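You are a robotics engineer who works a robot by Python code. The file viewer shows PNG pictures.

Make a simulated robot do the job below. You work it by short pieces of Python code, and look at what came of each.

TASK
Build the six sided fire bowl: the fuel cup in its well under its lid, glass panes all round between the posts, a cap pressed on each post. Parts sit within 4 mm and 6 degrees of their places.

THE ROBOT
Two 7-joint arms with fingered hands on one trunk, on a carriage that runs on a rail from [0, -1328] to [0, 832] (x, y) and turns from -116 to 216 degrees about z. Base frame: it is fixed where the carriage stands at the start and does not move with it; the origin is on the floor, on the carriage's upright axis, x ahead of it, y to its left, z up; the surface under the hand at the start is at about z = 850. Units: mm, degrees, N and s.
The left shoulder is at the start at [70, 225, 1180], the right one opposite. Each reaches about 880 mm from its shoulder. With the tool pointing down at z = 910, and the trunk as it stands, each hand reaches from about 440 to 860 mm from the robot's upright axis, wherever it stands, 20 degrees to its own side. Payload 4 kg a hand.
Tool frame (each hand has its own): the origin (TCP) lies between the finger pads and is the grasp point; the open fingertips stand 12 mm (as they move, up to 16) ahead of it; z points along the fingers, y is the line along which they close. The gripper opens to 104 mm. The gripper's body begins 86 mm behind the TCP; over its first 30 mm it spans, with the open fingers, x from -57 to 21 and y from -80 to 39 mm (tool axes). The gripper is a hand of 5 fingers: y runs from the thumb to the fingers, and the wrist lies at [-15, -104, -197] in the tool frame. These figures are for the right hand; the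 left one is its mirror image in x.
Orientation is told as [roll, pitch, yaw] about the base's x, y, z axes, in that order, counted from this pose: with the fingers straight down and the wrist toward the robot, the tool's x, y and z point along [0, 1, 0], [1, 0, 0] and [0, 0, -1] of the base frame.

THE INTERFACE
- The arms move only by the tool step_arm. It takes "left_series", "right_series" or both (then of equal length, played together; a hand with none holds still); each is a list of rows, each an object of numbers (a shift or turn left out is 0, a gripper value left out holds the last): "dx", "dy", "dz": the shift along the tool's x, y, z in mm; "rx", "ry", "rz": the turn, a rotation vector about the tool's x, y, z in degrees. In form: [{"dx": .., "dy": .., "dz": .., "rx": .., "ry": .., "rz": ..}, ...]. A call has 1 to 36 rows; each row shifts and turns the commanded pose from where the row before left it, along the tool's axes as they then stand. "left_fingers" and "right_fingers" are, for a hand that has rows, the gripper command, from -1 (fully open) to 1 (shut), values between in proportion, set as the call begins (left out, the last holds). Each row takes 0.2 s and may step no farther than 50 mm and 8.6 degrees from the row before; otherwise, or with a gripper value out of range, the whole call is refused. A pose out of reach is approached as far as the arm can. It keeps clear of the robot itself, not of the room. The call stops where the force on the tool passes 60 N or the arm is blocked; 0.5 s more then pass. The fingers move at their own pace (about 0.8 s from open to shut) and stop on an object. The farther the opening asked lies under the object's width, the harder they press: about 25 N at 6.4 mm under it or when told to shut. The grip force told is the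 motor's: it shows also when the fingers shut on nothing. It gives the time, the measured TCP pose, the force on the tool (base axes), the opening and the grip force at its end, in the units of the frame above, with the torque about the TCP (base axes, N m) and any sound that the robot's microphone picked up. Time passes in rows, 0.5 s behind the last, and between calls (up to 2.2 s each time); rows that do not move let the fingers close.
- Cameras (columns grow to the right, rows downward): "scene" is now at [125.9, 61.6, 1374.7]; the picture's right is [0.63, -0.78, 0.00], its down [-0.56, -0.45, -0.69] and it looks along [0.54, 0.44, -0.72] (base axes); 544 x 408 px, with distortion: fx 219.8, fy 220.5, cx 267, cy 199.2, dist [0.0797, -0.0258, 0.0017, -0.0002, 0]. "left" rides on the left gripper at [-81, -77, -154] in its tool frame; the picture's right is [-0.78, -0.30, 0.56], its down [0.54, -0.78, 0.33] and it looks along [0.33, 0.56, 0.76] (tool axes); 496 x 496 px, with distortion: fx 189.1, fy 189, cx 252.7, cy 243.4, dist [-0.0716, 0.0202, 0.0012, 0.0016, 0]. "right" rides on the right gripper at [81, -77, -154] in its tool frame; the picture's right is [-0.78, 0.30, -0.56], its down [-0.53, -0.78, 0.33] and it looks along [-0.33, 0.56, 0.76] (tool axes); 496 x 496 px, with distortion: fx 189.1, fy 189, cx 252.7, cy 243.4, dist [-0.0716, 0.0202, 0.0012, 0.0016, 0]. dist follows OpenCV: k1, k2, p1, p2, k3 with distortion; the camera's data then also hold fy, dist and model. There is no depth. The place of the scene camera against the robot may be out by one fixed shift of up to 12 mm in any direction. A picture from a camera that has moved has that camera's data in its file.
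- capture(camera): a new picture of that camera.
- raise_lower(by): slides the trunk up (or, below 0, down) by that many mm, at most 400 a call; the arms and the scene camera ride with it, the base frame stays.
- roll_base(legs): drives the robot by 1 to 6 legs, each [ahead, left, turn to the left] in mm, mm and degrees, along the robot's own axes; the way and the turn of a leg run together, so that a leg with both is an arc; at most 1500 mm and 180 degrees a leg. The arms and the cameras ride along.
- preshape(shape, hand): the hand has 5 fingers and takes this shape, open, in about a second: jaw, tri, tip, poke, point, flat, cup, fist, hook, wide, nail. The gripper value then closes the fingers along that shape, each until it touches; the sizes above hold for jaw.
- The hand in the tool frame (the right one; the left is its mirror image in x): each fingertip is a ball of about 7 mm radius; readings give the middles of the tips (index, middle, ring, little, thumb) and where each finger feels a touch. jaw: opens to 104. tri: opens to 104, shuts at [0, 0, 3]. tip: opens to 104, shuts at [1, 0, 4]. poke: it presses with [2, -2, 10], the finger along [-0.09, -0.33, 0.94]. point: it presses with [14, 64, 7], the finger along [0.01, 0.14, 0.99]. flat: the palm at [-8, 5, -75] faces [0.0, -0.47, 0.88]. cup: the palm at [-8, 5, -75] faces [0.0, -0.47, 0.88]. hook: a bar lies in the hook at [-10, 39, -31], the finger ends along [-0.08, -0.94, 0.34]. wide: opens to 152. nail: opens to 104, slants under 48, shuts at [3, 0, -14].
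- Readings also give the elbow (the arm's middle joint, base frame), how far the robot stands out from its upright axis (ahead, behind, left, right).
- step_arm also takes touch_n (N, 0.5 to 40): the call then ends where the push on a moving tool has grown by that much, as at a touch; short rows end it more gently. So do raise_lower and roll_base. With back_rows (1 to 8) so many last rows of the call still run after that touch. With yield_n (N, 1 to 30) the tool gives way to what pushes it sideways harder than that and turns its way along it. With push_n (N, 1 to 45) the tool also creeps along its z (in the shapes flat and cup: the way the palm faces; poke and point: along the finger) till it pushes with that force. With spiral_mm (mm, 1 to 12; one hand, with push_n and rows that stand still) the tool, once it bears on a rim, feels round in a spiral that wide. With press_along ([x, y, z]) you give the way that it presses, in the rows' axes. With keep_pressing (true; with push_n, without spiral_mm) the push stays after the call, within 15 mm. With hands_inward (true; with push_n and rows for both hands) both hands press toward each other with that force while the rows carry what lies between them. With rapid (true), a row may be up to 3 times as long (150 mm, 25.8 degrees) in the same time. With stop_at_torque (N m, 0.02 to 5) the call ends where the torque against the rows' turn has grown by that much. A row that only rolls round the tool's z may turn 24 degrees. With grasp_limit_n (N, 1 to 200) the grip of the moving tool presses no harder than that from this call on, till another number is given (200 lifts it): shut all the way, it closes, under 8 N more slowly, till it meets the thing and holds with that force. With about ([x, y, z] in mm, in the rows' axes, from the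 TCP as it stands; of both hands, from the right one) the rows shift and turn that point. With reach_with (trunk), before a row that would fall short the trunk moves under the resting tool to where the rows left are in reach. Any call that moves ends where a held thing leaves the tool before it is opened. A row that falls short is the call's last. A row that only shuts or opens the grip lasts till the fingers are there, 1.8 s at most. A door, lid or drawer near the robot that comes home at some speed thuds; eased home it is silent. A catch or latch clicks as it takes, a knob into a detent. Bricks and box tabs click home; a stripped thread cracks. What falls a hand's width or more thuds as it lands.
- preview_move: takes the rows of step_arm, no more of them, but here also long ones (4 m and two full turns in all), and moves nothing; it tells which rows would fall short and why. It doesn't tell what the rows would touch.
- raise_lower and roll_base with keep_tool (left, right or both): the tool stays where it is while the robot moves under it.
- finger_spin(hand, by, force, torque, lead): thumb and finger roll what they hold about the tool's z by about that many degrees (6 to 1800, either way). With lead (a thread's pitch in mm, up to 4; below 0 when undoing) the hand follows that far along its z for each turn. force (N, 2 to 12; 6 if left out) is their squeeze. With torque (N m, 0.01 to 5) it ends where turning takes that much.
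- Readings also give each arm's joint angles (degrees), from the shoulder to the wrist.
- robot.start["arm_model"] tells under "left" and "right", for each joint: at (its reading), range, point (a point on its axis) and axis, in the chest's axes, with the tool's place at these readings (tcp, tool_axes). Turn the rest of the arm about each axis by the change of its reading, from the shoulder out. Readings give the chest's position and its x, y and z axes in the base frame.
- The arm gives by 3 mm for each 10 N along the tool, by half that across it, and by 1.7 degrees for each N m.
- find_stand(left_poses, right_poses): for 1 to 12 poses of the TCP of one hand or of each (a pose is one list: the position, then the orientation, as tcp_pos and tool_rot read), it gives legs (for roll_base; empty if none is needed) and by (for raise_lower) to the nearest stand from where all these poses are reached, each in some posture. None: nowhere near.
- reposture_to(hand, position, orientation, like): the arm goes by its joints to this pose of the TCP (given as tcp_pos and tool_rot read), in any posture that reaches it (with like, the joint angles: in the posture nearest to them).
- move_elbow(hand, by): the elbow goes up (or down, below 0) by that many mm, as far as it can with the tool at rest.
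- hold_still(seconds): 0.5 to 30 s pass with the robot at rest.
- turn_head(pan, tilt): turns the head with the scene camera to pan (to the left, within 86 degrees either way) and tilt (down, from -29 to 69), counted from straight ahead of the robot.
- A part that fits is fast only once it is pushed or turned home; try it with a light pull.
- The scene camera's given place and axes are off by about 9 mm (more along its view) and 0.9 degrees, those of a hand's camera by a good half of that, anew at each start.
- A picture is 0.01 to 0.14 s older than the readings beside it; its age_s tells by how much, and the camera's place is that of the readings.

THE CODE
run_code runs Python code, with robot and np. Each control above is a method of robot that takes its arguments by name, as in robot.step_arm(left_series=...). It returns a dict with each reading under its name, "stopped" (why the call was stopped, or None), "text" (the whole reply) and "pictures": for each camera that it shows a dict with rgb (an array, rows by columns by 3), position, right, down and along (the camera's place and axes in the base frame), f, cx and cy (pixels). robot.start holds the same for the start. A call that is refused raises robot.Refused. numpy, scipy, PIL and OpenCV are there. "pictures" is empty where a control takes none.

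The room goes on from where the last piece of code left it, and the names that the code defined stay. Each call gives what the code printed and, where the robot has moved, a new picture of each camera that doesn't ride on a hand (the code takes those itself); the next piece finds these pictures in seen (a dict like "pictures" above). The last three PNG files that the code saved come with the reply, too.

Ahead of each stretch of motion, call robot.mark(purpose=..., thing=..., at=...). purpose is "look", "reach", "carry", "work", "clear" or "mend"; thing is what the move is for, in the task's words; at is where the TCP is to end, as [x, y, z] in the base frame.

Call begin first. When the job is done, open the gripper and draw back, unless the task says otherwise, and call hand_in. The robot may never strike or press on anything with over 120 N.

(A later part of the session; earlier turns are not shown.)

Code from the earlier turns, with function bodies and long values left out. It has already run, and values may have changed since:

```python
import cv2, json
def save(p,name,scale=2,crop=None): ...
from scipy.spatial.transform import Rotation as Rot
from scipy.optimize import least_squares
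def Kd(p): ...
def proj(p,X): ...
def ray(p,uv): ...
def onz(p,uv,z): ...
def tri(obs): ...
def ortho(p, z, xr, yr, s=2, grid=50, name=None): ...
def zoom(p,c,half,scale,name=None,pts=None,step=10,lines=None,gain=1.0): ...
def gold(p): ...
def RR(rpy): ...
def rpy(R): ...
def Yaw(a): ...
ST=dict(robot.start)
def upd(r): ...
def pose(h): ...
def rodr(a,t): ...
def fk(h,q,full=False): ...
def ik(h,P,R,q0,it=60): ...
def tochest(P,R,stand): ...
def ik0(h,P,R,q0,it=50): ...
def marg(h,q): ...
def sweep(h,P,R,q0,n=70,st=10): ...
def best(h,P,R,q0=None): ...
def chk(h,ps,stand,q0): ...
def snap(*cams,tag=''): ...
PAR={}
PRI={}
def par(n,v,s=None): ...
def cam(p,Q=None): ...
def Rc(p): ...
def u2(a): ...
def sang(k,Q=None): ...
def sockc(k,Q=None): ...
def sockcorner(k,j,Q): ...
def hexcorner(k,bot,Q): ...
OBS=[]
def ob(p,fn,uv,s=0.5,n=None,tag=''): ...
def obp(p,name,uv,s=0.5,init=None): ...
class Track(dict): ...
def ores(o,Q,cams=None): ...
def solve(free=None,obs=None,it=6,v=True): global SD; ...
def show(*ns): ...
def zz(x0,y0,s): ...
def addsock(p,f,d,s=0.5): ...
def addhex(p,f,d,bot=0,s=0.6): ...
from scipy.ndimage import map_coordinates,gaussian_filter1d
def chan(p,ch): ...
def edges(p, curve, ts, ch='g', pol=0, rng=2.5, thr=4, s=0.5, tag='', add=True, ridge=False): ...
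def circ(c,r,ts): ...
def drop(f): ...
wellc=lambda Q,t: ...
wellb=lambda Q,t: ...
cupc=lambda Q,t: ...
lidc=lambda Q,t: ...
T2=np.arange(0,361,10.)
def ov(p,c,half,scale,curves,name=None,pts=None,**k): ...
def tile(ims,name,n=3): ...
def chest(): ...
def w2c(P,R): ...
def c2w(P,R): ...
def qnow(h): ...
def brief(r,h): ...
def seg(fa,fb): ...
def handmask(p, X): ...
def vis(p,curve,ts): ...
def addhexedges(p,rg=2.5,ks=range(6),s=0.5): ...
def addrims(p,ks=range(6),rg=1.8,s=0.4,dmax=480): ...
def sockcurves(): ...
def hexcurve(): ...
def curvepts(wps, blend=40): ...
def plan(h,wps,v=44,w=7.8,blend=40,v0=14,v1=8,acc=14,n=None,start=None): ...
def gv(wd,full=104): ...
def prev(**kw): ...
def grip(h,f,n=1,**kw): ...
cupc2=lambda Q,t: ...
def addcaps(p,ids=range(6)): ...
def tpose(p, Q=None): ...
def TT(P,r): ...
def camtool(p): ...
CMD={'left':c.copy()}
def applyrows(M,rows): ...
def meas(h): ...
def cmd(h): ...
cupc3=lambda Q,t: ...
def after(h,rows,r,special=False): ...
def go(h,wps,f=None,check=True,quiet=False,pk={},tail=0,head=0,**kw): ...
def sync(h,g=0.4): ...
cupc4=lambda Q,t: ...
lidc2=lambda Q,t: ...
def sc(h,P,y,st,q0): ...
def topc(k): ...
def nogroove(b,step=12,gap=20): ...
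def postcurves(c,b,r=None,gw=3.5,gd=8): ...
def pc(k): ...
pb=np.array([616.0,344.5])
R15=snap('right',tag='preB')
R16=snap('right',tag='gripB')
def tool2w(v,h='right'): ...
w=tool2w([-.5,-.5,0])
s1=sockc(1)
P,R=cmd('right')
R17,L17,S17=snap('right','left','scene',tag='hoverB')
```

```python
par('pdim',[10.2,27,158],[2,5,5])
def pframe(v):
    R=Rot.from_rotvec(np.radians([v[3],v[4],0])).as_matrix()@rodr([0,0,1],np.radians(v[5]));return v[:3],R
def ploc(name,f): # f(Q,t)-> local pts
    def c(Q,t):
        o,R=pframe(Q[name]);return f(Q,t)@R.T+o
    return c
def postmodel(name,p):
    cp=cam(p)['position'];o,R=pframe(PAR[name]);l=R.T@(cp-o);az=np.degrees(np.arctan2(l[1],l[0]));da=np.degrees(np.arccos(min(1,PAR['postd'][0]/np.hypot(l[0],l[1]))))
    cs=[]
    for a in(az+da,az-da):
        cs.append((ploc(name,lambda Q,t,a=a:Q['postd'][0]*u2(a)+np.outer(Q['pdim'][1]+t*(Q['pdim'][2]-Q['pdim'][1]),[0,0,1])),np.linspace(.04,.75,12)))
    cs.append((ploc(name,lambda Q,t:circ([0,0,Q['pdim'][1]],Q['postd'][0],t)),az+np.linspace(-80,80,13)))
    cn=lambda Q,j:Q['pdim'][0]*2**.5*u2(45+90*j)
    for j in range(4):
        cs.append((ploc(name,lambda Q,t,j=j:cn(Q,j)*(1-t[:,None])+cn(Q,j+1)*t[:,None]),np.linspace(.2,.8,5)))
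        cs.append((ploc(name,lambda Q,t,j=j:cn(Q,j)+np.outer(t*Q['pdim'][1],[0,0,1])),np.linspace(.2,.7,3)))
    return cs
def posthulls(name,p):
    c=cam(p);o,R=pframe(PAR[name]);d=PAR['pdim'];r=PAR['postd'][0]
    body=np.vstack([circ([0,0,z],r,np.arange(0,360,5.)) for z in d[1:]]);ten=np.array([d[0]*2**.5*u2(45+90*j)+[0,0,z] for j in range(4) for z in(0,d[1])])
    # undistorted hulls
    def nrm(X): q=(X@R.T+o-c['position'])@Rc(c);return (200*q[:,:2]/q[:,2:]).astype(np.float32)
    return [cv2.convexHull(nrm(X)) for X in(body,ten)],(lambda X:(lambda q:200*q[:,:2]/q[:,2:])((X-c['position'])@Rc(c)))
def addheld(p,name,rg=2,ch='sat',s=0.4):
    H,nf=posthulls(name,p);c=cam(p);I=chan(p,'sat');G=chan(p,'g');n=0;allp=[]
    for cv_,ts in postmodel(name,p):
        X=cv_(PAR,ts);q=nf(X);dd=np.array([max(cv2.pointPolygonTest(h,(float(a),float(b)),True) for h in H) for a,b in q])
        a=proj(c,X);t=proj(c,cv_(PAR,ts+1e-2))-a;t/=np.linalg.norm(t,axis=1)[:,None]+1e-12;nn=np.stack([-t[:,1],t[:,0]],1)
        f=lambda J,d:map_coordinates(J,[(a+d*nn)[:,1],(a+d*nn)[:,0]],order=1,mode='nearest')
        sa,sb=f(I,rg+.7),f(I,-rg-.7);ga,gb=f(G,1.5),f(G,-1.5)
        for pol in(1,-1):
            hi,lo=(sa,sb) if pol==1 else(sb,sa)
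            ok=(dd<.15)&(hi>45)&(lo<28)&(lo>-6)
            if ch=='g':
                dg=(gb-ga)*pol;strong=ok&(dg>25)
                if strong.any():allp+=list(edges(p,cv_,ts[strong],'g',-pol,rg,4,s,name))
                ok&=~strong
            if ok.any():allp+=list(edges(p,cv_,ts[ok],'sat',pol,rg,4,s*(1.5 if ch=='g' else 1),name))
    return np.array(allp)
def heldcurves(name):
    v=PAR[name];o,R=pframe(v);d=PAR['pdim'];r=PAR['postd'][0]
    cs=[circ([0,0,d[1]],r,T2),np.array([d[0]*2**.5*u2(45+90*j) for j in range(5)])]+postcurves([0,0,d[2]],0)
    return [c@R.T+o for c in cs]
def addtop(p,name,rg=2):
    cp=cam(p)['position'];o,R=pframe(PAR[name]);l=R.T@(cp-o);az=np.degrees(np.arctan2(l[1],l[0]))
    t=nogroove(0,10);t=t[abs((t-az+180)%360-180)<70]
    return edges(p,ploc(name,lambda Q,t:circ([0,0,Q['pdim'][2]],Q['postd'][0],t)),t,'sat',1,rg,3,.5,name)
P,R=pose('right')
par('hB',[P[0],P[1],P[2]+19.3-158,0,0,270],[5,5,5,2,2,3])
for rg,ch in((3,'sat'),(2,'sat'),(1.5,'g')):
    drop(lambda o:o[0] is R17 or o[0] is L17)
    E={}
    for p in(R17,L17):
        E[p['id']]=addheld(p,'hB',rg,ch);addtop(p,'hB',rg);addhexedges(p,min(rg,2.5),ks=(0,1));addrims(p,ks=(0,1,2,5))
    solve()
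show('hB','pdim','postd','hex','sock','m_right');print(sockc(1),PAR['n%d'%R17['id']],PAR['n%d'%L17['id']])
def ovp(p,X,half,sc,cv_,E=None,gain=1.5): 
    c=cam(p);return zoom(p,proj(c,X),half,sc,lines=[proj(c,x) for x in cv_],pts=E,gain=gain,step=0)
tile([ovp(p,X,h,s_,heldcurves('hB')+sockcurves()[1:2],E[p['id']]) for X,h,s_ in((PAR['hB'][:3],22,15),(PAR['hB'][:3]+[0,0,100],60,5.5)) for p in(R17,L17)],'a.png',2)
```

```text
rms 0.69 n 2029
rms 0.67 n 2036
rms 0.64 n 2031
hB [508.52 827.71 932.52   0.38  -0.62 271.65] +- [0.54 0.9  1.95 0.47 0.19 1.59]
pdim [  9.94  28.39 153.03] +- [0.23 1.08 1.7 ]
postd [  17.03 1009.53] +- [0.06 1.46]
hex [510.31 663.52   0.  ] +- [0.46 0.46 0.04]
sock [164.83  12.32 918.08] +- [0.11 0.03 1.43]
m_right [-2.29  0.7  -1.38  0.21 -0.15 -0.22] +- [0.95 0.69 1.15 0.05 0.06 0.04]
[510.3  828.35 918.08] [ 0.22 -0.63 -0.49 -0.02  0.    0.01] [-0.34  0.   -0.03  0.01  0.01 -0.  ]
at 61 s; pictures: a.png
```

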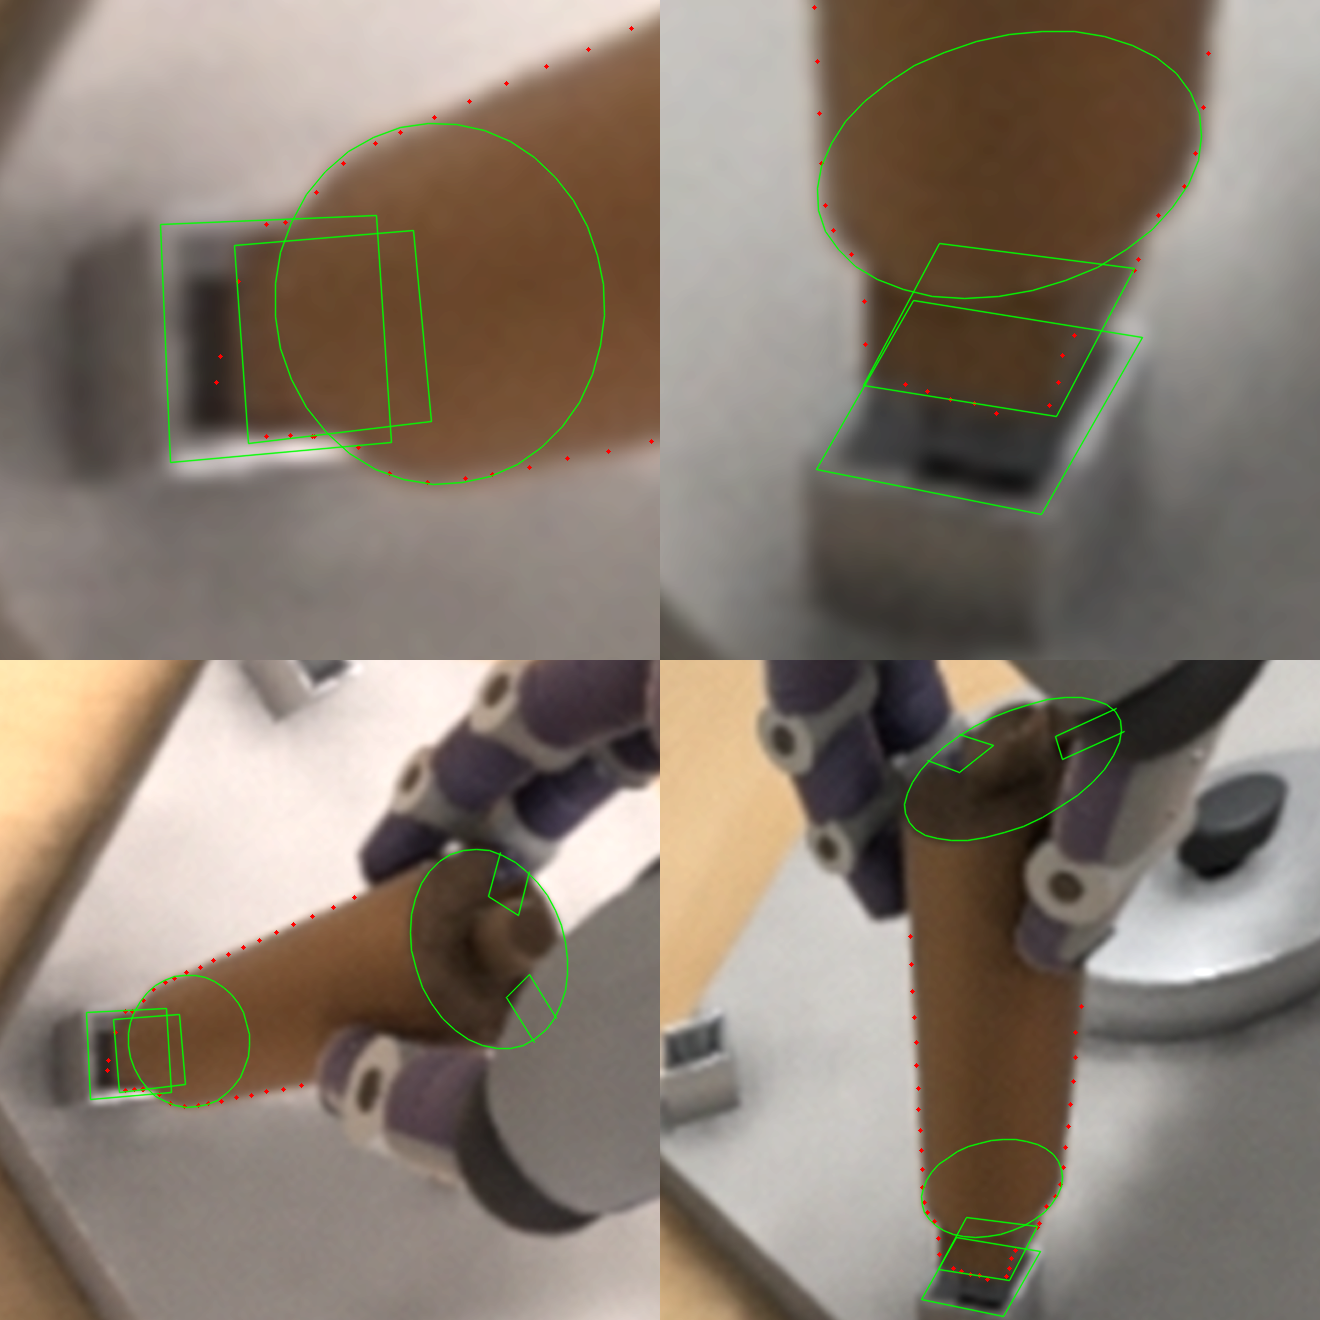

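```python
def ores(o,Q,cams=None):
    p,fn,uv,n,s,tag=o
    if uv is None: return np.atleast_1d(fn(Q))/s
    c=cams[p['id']] if cams is not None else cam(p,Q)
    d=proj(c,np.asarray(fn(Q)).reshape(-1,3))-uv
    return (d.ravel() if n is None else (d*n).sum(1))/s
def ptop(Q,name): o,R=pframe(Q[name]);return o+R[:,2]*Q['pdim'][2]
def tie(p,name,dz,xy,sxy=0.9):
    OBS.append((p,lambda Q:ptop(Q,name)-[xy[0],xy[1],Q['postd'][1]+dz],None,None,np.array([sxy,sxy,.7]),name+'tie'))
w=tool2w([-.6,-.9,-19]);print(w)
tie(R17,'hB',1068.3-990.7,w[:2]);solve()
show('hB','pdim');print(ptop(PAR,'hB'),sockc(1))
tile([ovp(p,PAR['hB'][:3],22,15,heldcurves('hB')+sockcurves()[1:2]) for p in(R17,L17)],'a.png',2)
```

```text
[ 507.62  829.16 1087.28]
rms 0.64 n 2034
hB [508.72 827.96 932.94  -0.07  -0.75 272.57] +- [0.51 0.87 1.94 0.32 0.15 1.44]
pdim [ 10.    28.42 154.  ] +- [0.22 1.09 1.5 ]
[ 506.72  828.14 1086.92] [510.5  828.55 918.03]
at 61 s; pictures: a.png
```

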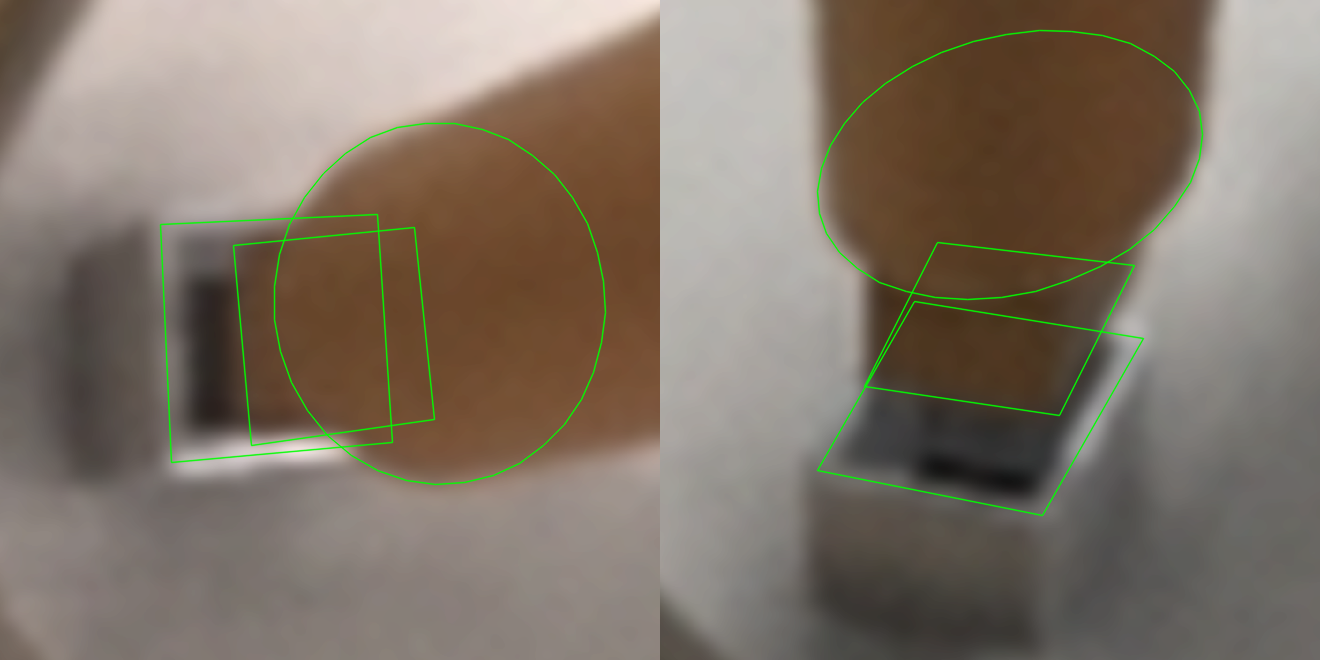

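```python
def aligned(h,Th,Td):
    M=Td@np.linalg.inv(Th)@CMD[h];return M[:3,3],M[:3,:3]
v=PAR['hB'].copy();v[5]=270.5;Th=TT(*pframe(v));s1=sockc(1)
des=lambda z:TT(*pframe(np.array([s1[0],s1[1],z,0,0,270])))
r=go('right',[aligned('right',Th,des(925)),aligned('right',Th,des(882))],pk=dict(v=5,v0=4,v1=3,acc=1,blend=1,w=1),touch_n=5)
R18,L18=snap('right','left',tag='inB')
tile([ovp(p,sockc(1),22,15,sockcurves()[1:2]) for p in(R18,L18)],'a.png',2)
```

```text
t 64.1 stop: stopped in row 12 (right hand): the force on the tool changed by as much as was asked; the commanded pose now lies on the row's line, as far along as the tool got | right [512.0, 830.2, 1024.5] [-0.5, 0.4, -30.5] F [-0.9, 0.4, 0.1] T [0.0, 0.03, -0.01] w 23.7 g 24.9
    right_fingertips: [[7.7, 16.6, 2.7], [-10.2, 18.8, 3.3], [-25.1, -4.0, -63.8], [-36.3, -4.4, -69.1], [0.4, -22.0, 3.6]]
    right_touch: [[7.1, 13.5, 2.7], [-8.1, 16.8, 4.7], -, -, [-1.1, -17.5, 2.4]]
    right_joint angles: [65.8, -16.1, -97.4, 64.2, -144.0, 95.7, -65.2]
    right joints allow a turn about the tool's z of: [0.0, -100.0]
    stopped in row 12 (right hand): the force on the tool changed by as much as was asked; the commanded pose now lies on the row's line, as far along as the tool got
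    meas-cmd [-0.91  1.04  0.02] [-0.22 -0.01  0.04]
at 64 s; pictures: scene, a.png
```

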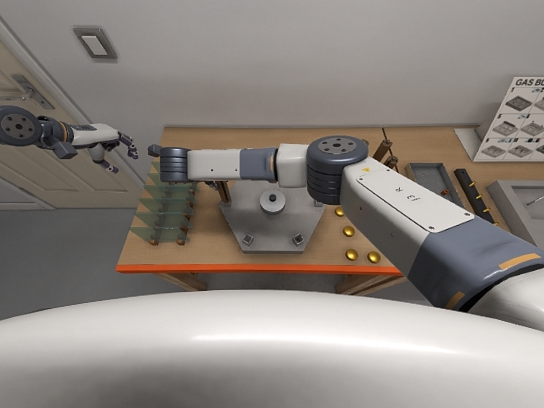

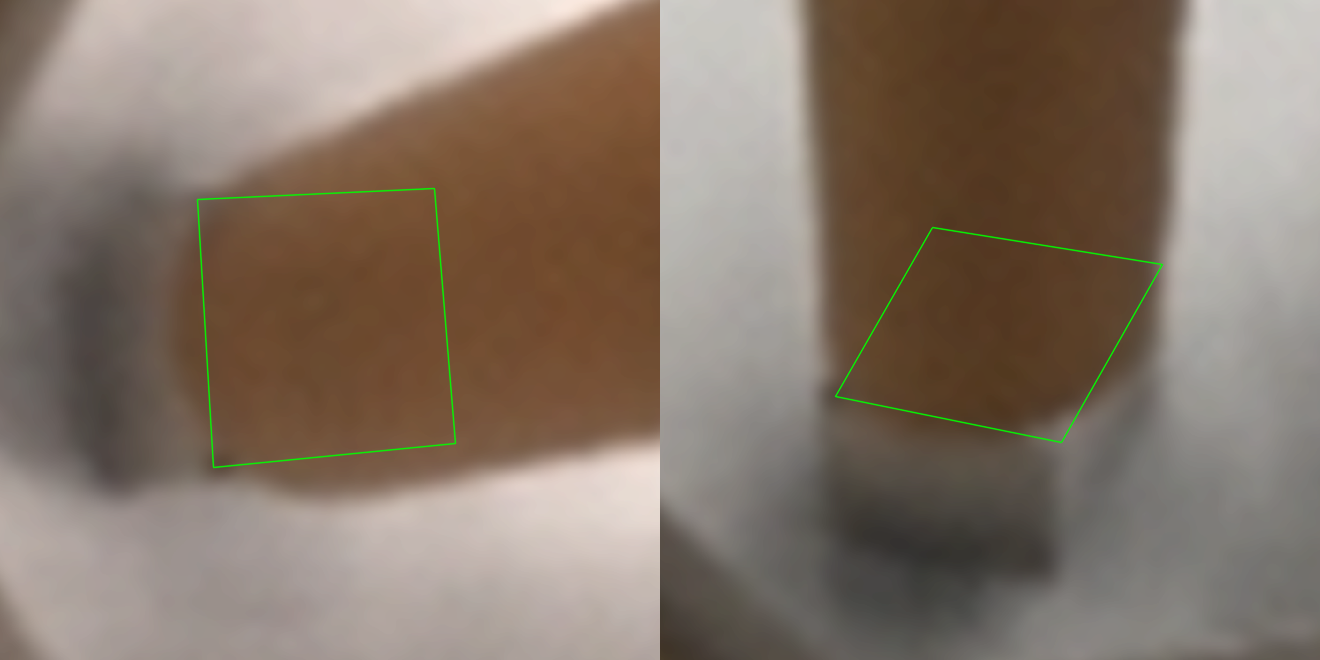

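```python
solve(v=False);show('postA','postB','postC','postD','postE','postF')
gx=(PAR['postA'][0]+PAR['postB'][0]-75)/2;gy=(PAR['postA'][1]+PAR['postB'][1])/2
GRID=dict(A=(gx,gy),B=(gx+75,gy),C=(gx+150,gy),D=(gx,gy-80),E=(gx+75,gy-80),F=(gx+150,gy-80));print(GRID)
def fetchpost(k,yaw,via=[]):
    P,R=cmd('right');y0=rpy(R)[2];g=np.array(GRID[k])+0.5*u2(yaw)[:2]
    robot.mark(purpose='clear',thing='post',at=[P[0],P[1],1085])
    go('right',[([P[0],P[1],P[2]+22],R)],f=gv(58),head=2,quiet=True,pk=dict(v0=8,v1=14))
    robot.mark(purpose='reach',thing='post',at=[g[0],g[1],990])
    go('right',[([P[0],P[1],1105],y0)]+via+[([*g,1095],yaw),([*g,990],yaw)],pk=dict(blend=[35]+[60]*len(via)+[45],v1=5,acc=11));sync('right')
    p=snap('right',tag='pre'+k);return p
R19=fetchpost('E',-25)
S19,L19=snap('scene','left',tag='B in')
ov(R19,(235,290),(85,70),7,pc('E'),'a.png');ov(L19,sockc(1)+[0,0,60],70,8,postcurves(sockc(1)+[0,0,125.3],270)+[circ(sockc(1),17,T2)],'b.png');
```

```text
postA [540.66 343.82] +- [0.45 0.44]
postB [615.23 344.09] +- [0.44 0.43]
postC [689.45 343.86] +- [0.72 0.65]
postD [540.6  264.34] +- [0.51 0.49]
postE [615.05 264.12] +- [0.6  0.54]
postF [689.29 264.98] +- [0.81 0.81]
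{'A': (np.float64(540.4473750622603), np.float64(343.95175714349864)), 'B': (np.float64(615.4473750622603), np.float64(343.95175714349864)), 'C': (np.float64(690.4473750622603), np.float64(343.95175714349864)), 'D': (np.float64(540.4473750622603), np.float64(263.95175714349864)), 'E': (np.float64(615.4473750622603), np.float64(263.95175714349864)), 'F': (np.float64(690.4473750622603), np.float64(263.95175714349864))}
t 70.8 stop: None | right [615.3, 263.8, 990.6] [-0.1, 0.2, -24.8] F [0.7, -0.8, 0.3] T [0.05, -0.01, 0.0] w 58.9 g 0.1
    right_fingertips: [[8.7, 36.2, 4.1], [-9.6, 36.2, 3.3], [-25.1, -7.4, -55.5], [-36.7, -8.0, -62.3], [-0.8, -37.9, 4.3]]
    right_joint angles: [72.5, 55.1, -105.1, 80.9, -139.6, 44.0, -99.2]
    right joints allow a turn about the tool's z of: [110.0, -30.0]
    meas-cmd [-0.62  0.06  0.6 ] [-0.01  0.22  0.2 ]
at 71 s; pictures: scene, a.png, b.png
```

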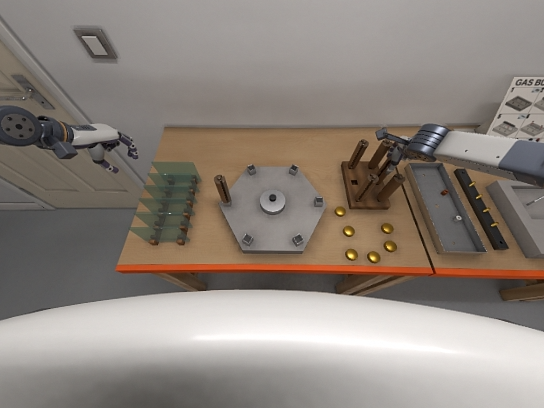

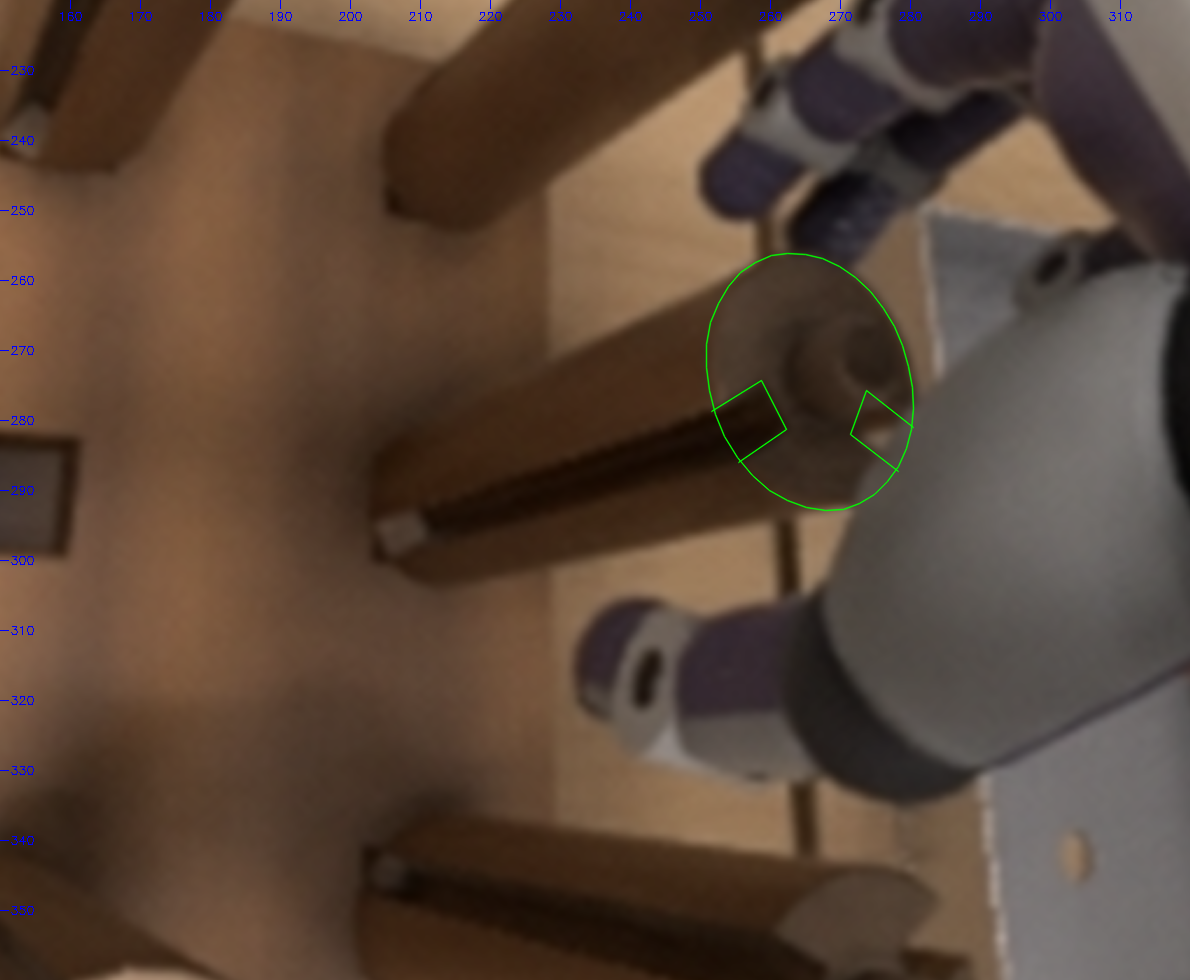

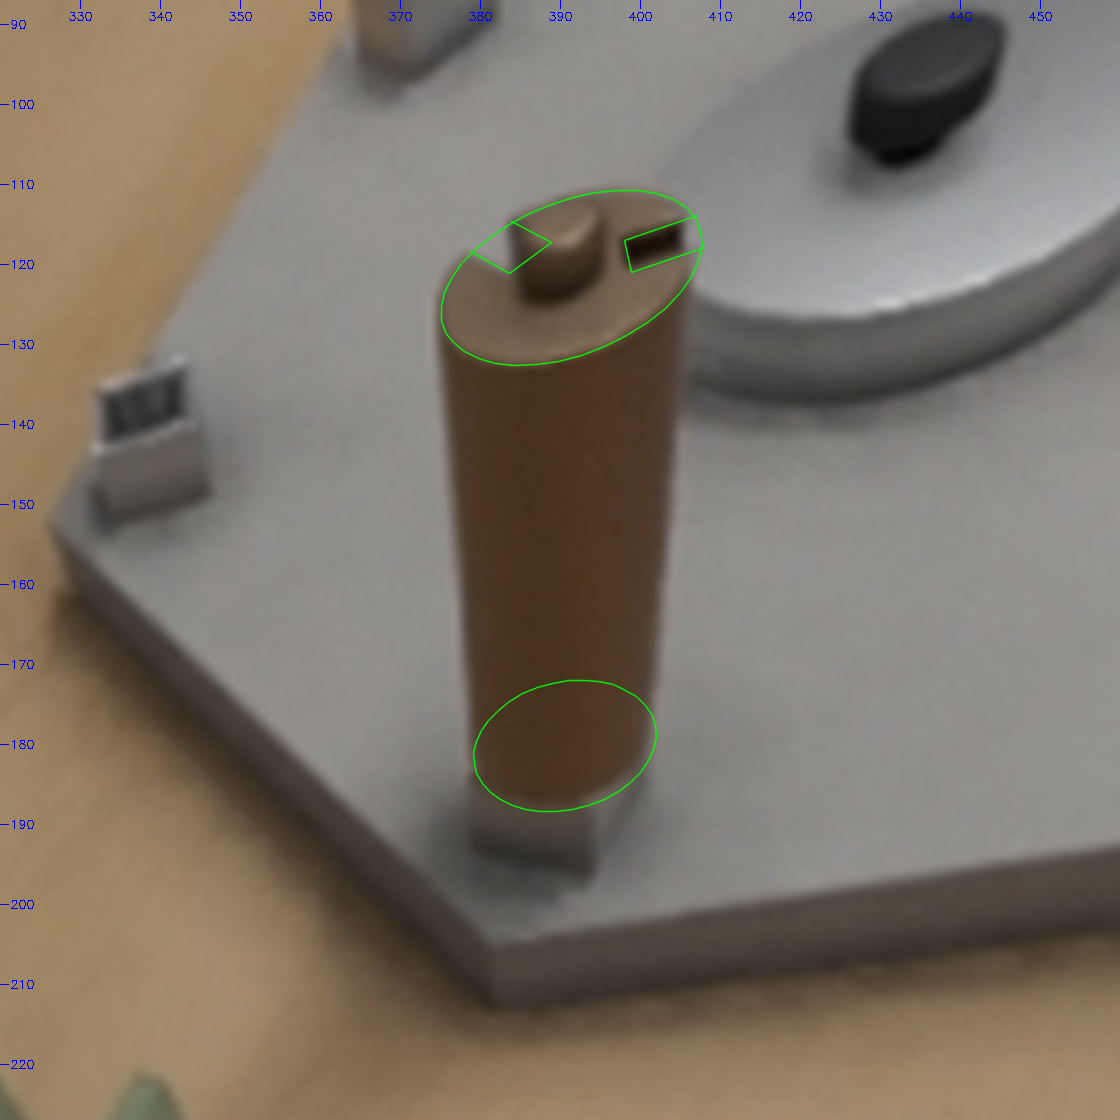

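```python
GZ={}
def touchcentre(h='right',r=17.):
    t=ST.get(h+'_touch');pts=np.array([x[:2] for x in t if isinstance(x,(list,tuple,np.ndarray))],float)
    return least_squares(lambda c:np.linalg.norm(pts-c,axis=1)-r,[0,0]).x
def carrypost(k,s,yaw,via=[]):
    grip('right',1.0,grasp_limit_n=25);GZ[k]=0.5*(ST['right_tcp_pos'][2]+cmd('right')[0][2])
    P,R=cmd('right');y0=rpy(R)[2];c=sockc(s)-np.array([-.5,0,0])*0+0.6*u2(yaw)
    robot.mark(purpose='carry',thing='post',at=[c[0],c[1],1024])
    go('right',[([P[0],P[1],1105],y0)]+via+[([*c[:2],1105],yaw),([*c[:2],1063],yaw)],pk=dict(blend=[55]+[60]*len(via)+[25],v0=8,acc=10));sync('right')
    return snap('right','left','scene',tag='hover'+k)
def fitpost(k,s,ps,name=None):
    name=name or 'h'+k;P,R=pose('right');inw=sang(s)+180
    par(name,[P[0],P[1],P[2]+PAR['postd'][1]-GZ[k]-PAR['pdim'][2],0,0,inw],[5,5,5,1.5,1.5,1])
    w=tool2w([-.6,-.9,-19]);dz=tool2w([0,0,0])[2]-GZ[k]
    for rg,ch in((3,'sat'),(2,'sat'),(1.5,'g')):
        drop(lambda o:any(o[0] is p for p in ps));E={}
        tie(ps[0],name,dz,w[:2],1.1)
        for p in ps:
            E[p['id']]=addheld(p,name,rg,ch)
            if p['cam']=='right':addtop(p,name,rg)
            addhexedges(p,min(rg,2.),ks=((s-1)%6,s));addrims(p,ks=[j for j in range(6) if j not in FILLED])
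        solve(v=False)
    show(name,'pdim');print('socket',sockc(s),'delta',sockc(s)-PAR[name][:3],'top',ptop(PAR,name),'tie',w,[len(e) for e in E.values()],[PAR['n%d'%p['id']][:3] for p in ps if 'n%d'%p['id'] in PAR])
    tile([ovp(p,X,h,s_,heldcurves(name)+sockcurves()[s:s+1],E[p['id']] if len(E[p['id']]) else None) for X,h,s_ in((PAR[name][:3],22,15),(PAR[name][:3]+[0,0,100],60,5.5)) for p in ps],'a.png',len(ps))
FILLED={1}
ps=carrypost('E',0,5,via=[([GRID['E'][0],430,1105],-15)])
fitpost('E',0,ps[:2])
```

```text
t 72.6 stop: None | right [615.5, 263.5, 990.1] [-0.1, 0.2, -24.8] F [0.6, -0.5, 0.7] T [0.03, -0.02, 0.0] w 25.3 g 17.6
    right_mean force: [0.34, 0.01, 0.05]
    right_fingertips: [[9.6, 17.2, 3.8], [-8.6, 18.6, 4.4], [-24.7, -7.4, -58.0], [-34.9, -7.6, -64.6], [0.3, -24.6, 2.8]]
    right_touch: [[6.4, 13.7, 4.0], [-7.2, 13.9, 3.1], -, -, [0.3, -19.4, 2.8]]
    right_joint angles: [72.4, 55.1, -105.1, 80.8, -139.6, 44.0, -99.2]
    right joints allow a turn about the tool's z of: [110.0, -30.0]
t 76.7 stop: None | right [654.7, 745.2, 1061.8] [0.2, 0.1, 5.1] F [0.5, 0.4, -1.4] T [0.04, 0.01, 0.02] w 20.6 g 25.0
    right_fingertips: [[8.5, 16.9, 4.9], [-9.4, 17.5, 3.1], [-25.1, -5.3, -65.0], [-37.8, -5.7, -70.4], [0.6, -22.6, 2.5]]
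    right_touch: [[7.0, 13.3, 4.4], [-6.7, 14.1, 4.2], -, -, [-0.1, -18.0, 3.4]]
    right_joint angles: [78.0, 2.4, -101.4, 65.1, -133.0, 58.9, -105.7]
    right joints allow a turn about the tool's z of: [50.0, -40.0]
    meas-cmd [ 0.87 -0.98 -1.21] [0.19 0.12 0.1 ]
hE [655.59 740.99 926.99  -1.53   0.09 210.24] +- [0.76 0.7  1.64 0.24 0.28 0.95]
pdim [  9.95  29.35 154.49] +- [0.19 0.82 1.09]
socket [652.95 746.13 918.07] delta [-2.65  5.14 -8.92] top [ 655.83  745.12 1081.42] tie [ 653.62  744.77 1081.16] [5, 14] [array([-0.05, -0.56, -0.74]), array([-0.22,  0.13, -0.25])]
at 77 s; pictures: scene, a.png
```

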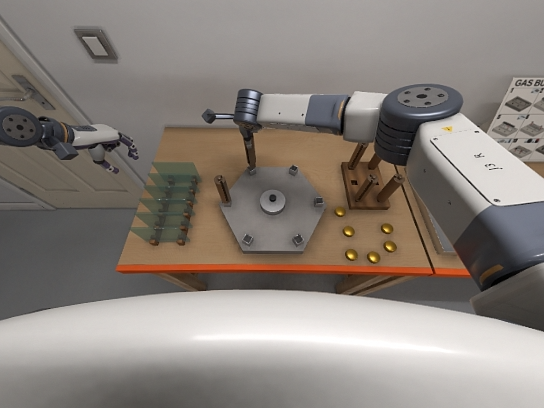

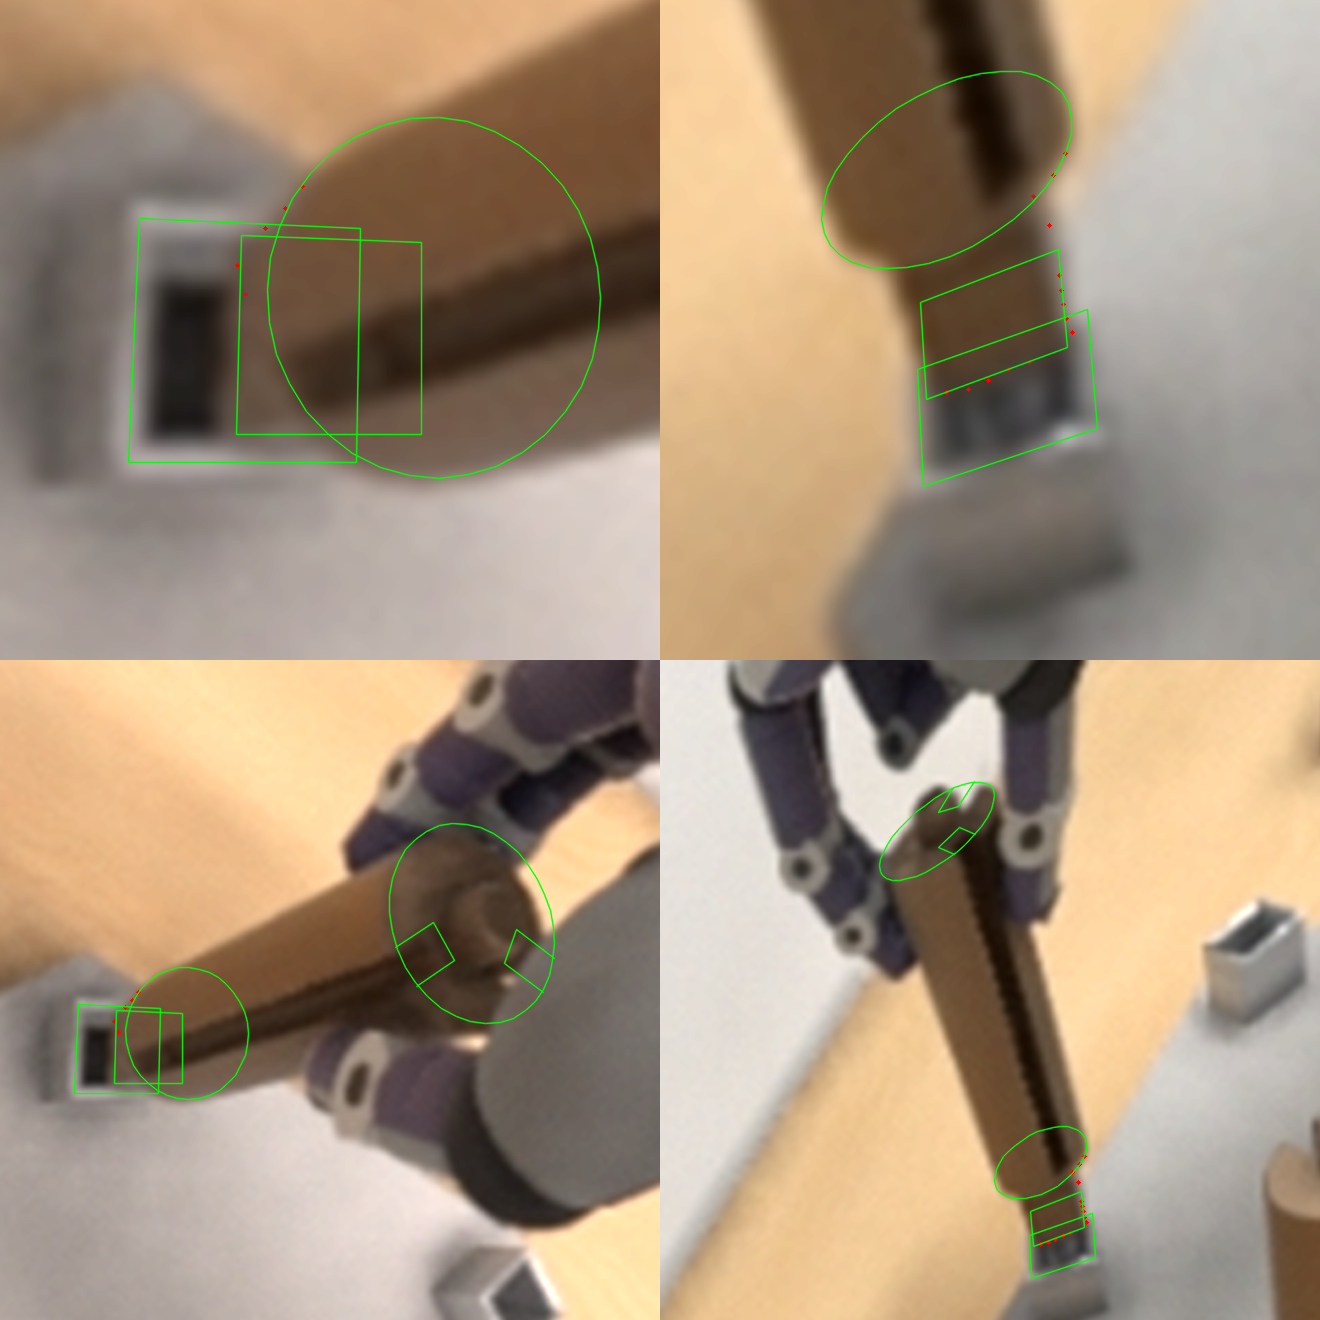

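```python
par('groove',[3.2],[.5])
def addheld(p,name,rg=2,ch='g',s=0.4):
    H,nf=posthulls(name,p);c=cam(p);I=chan(p,'sat');G=chan(p,'g');allp=[]
    cen=proj(c,np.array([PAR[name][:3]+(ptop(PAR,name)-PAR[name][:3])*u for u in np.linspace(.05,1,40)]))
    for cv_,ts in postmodel(name,p):
        X=cv_(PAR,ts);q=nf(X);dd=np.array([max(cv2.pointPolygonTest(h,(float(a),float(b)),True) for h in H) for a,b in q])
        a=proj(c,X);t=proj(c,cv_(PAR,ts+1e-2))-a;t/=np.linalg.norm(t,axis=1)[:,None]+1e-12;nn=np.stack([-t[:,1],t[:,0]],1)
        near=cen[np.argmin(np.linalg.norm(a[:,None]-cen[None],axis=2),1)];sg=np.sign(((a-near)*nn).sum(1));no=nn*sg[:,None]
        f=lambda J,d:map_coordinates(J,[(a+d*no)[:,1],(a+d*no)[:,0]],order=1,mode='nearest')
        d=rg+.5;si,so,gi,go_=f(I,-d),f(I,d),f(G,-d),f(G,d)
        ok=(dd<.15)&(si>16)&(so>-5)
        for pol in(1,-1):
            m=ok&(sg==pol);A=m&(go_-gi>22);Bm=m&~A&(si-so>28)
            if A.any():allp+=list(edges(p,cv_,ts[A],'g',pol,rg,4,s,name))
            if Bm.any():allp+=list(edges(p,cv_,ts[Bm],'sat',-pol,rg,4,s*1.8,name))
    o,R=pframe(PAR[name]);l=R.T@(c['position']-o);az=np.degrees(np.arctan2(l[1],l[0]))
    for a in(60,-60):
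        if abs((az-a+180)%360-180)<45:
            ln=lambda sgn,a=a:ploc(name,lambda Q,t:(Q['postd'][0]-.3)*u2(a)+sgn*Q['groove'][0]*u2(a+90)+np.outer(Q['pdim'][1]+t*(Q['pdim'][2]-Q['pdim'][1]),[0,0,1]))
            ts=np.linspace(.15,.8,9)
            for sgn in(1,-1):
                a0=proj(c,ln(sgn)(PAR,ts[4:6]));t=a0[1]-a0[0];pol=np.sign((a0[0]-proj(c,ln(0)(PAR,ts[4:5]))[0])@[-t[1],t[0]])
                allp+=list(edges(p,ln(sgn),ts,'g',pol,min(rg,2),4,.6,name))
    return np.array(allp)
fitpost('E',0,ps[:2]);show('groove')
```

```text
hE [654.58 741.16 927.25  -1.34   0.   210.02] +- [0.59 0.62 1.62 0.22 0.22 0.51]
pdim [  9.94  29.48 154.  ] +- [0.15 0.77 1.07]
socket [653.   746.07 917.98] delta [-1.58  4.91 -9.28] top [ 654.59  744.76 1081.21] tie [ 653.62  744.77 1081.16] [49, 59] [array([-0.01, -0.6 , -0.64]), array([-0.49,  0.27, -0.32])]
groove [3.42] +- [0.14]
at 77 s; pictures: a.png
```

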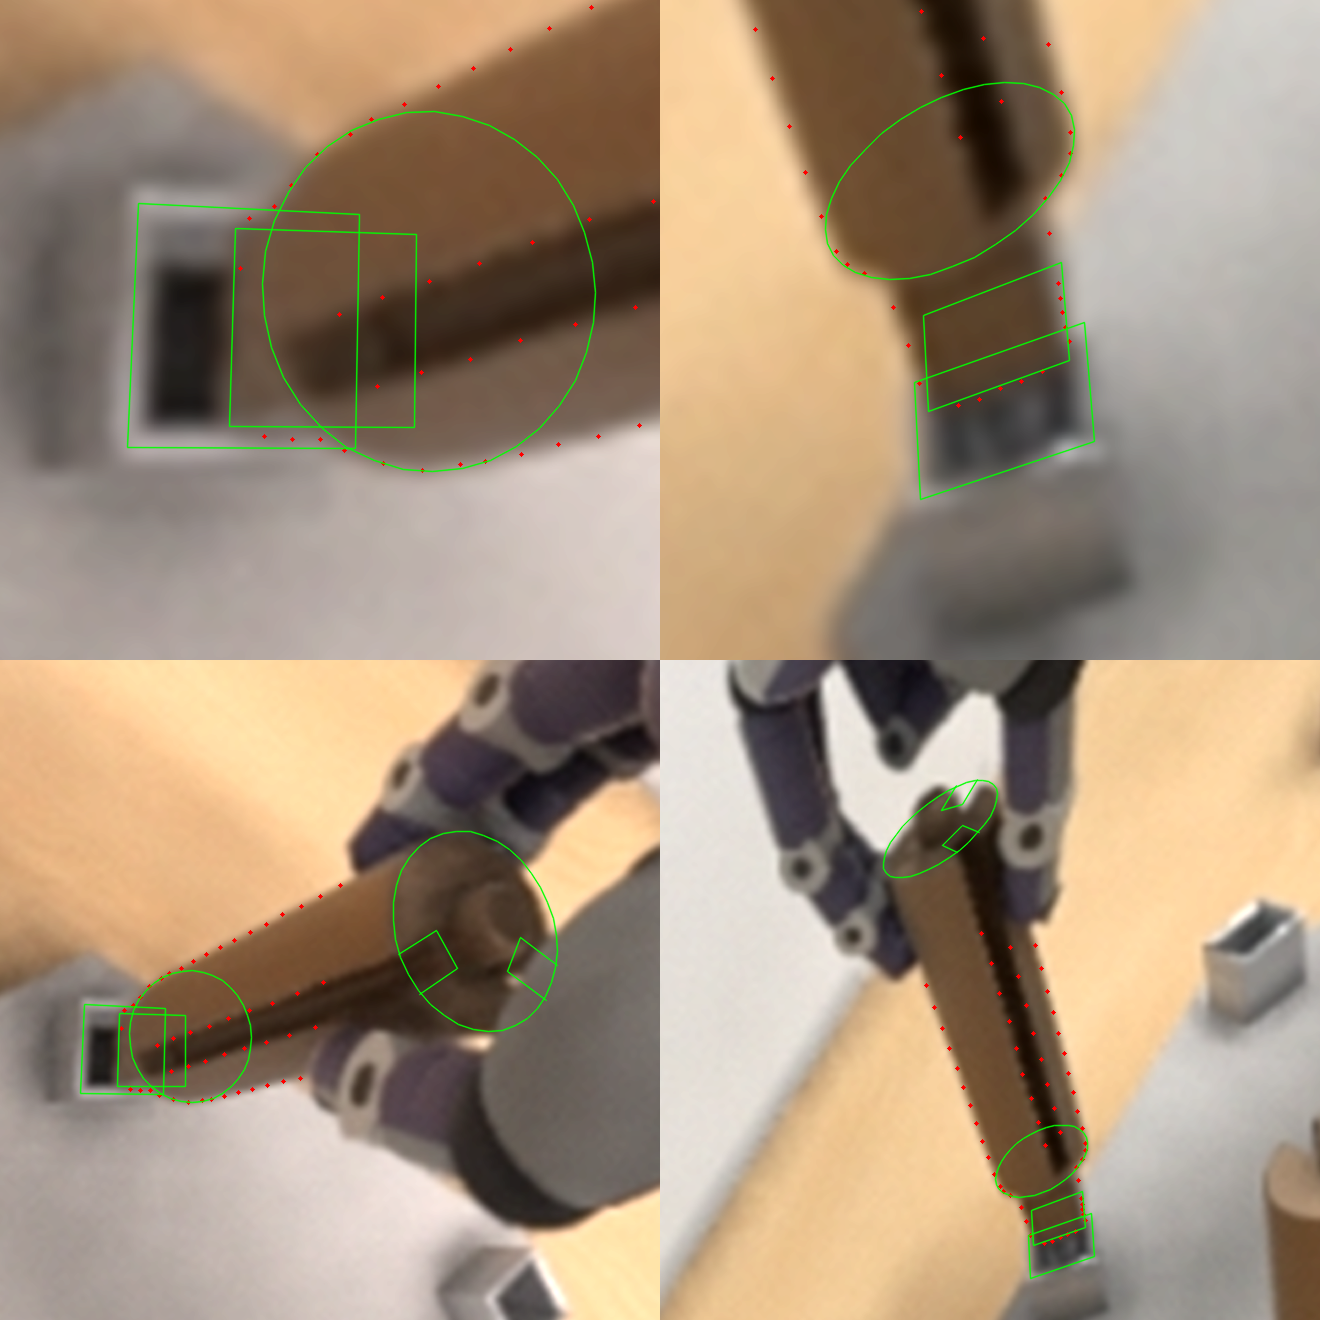

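```python
Rh,Lh,Sh=ps
tile([ov(Rh,(264,277),28,12,heldcurves('hE')[2:],gain=2.2,step=5),zoom(Rh,(264,277),28,12,gain=2.2,step=5),ov(Lh,ptop(PAR,'hE'),20,16.8,heldcurves('hE')[2:],gain=1.8,step=5),ov(Sh,PAR['hE'][:3]+[0,0,60],25,13.4,heldcurves('hE')+sockcurves(),gain=1.5,step=5)],'b.png',2)
```

```text
at 77 s; pictures: b.png
```

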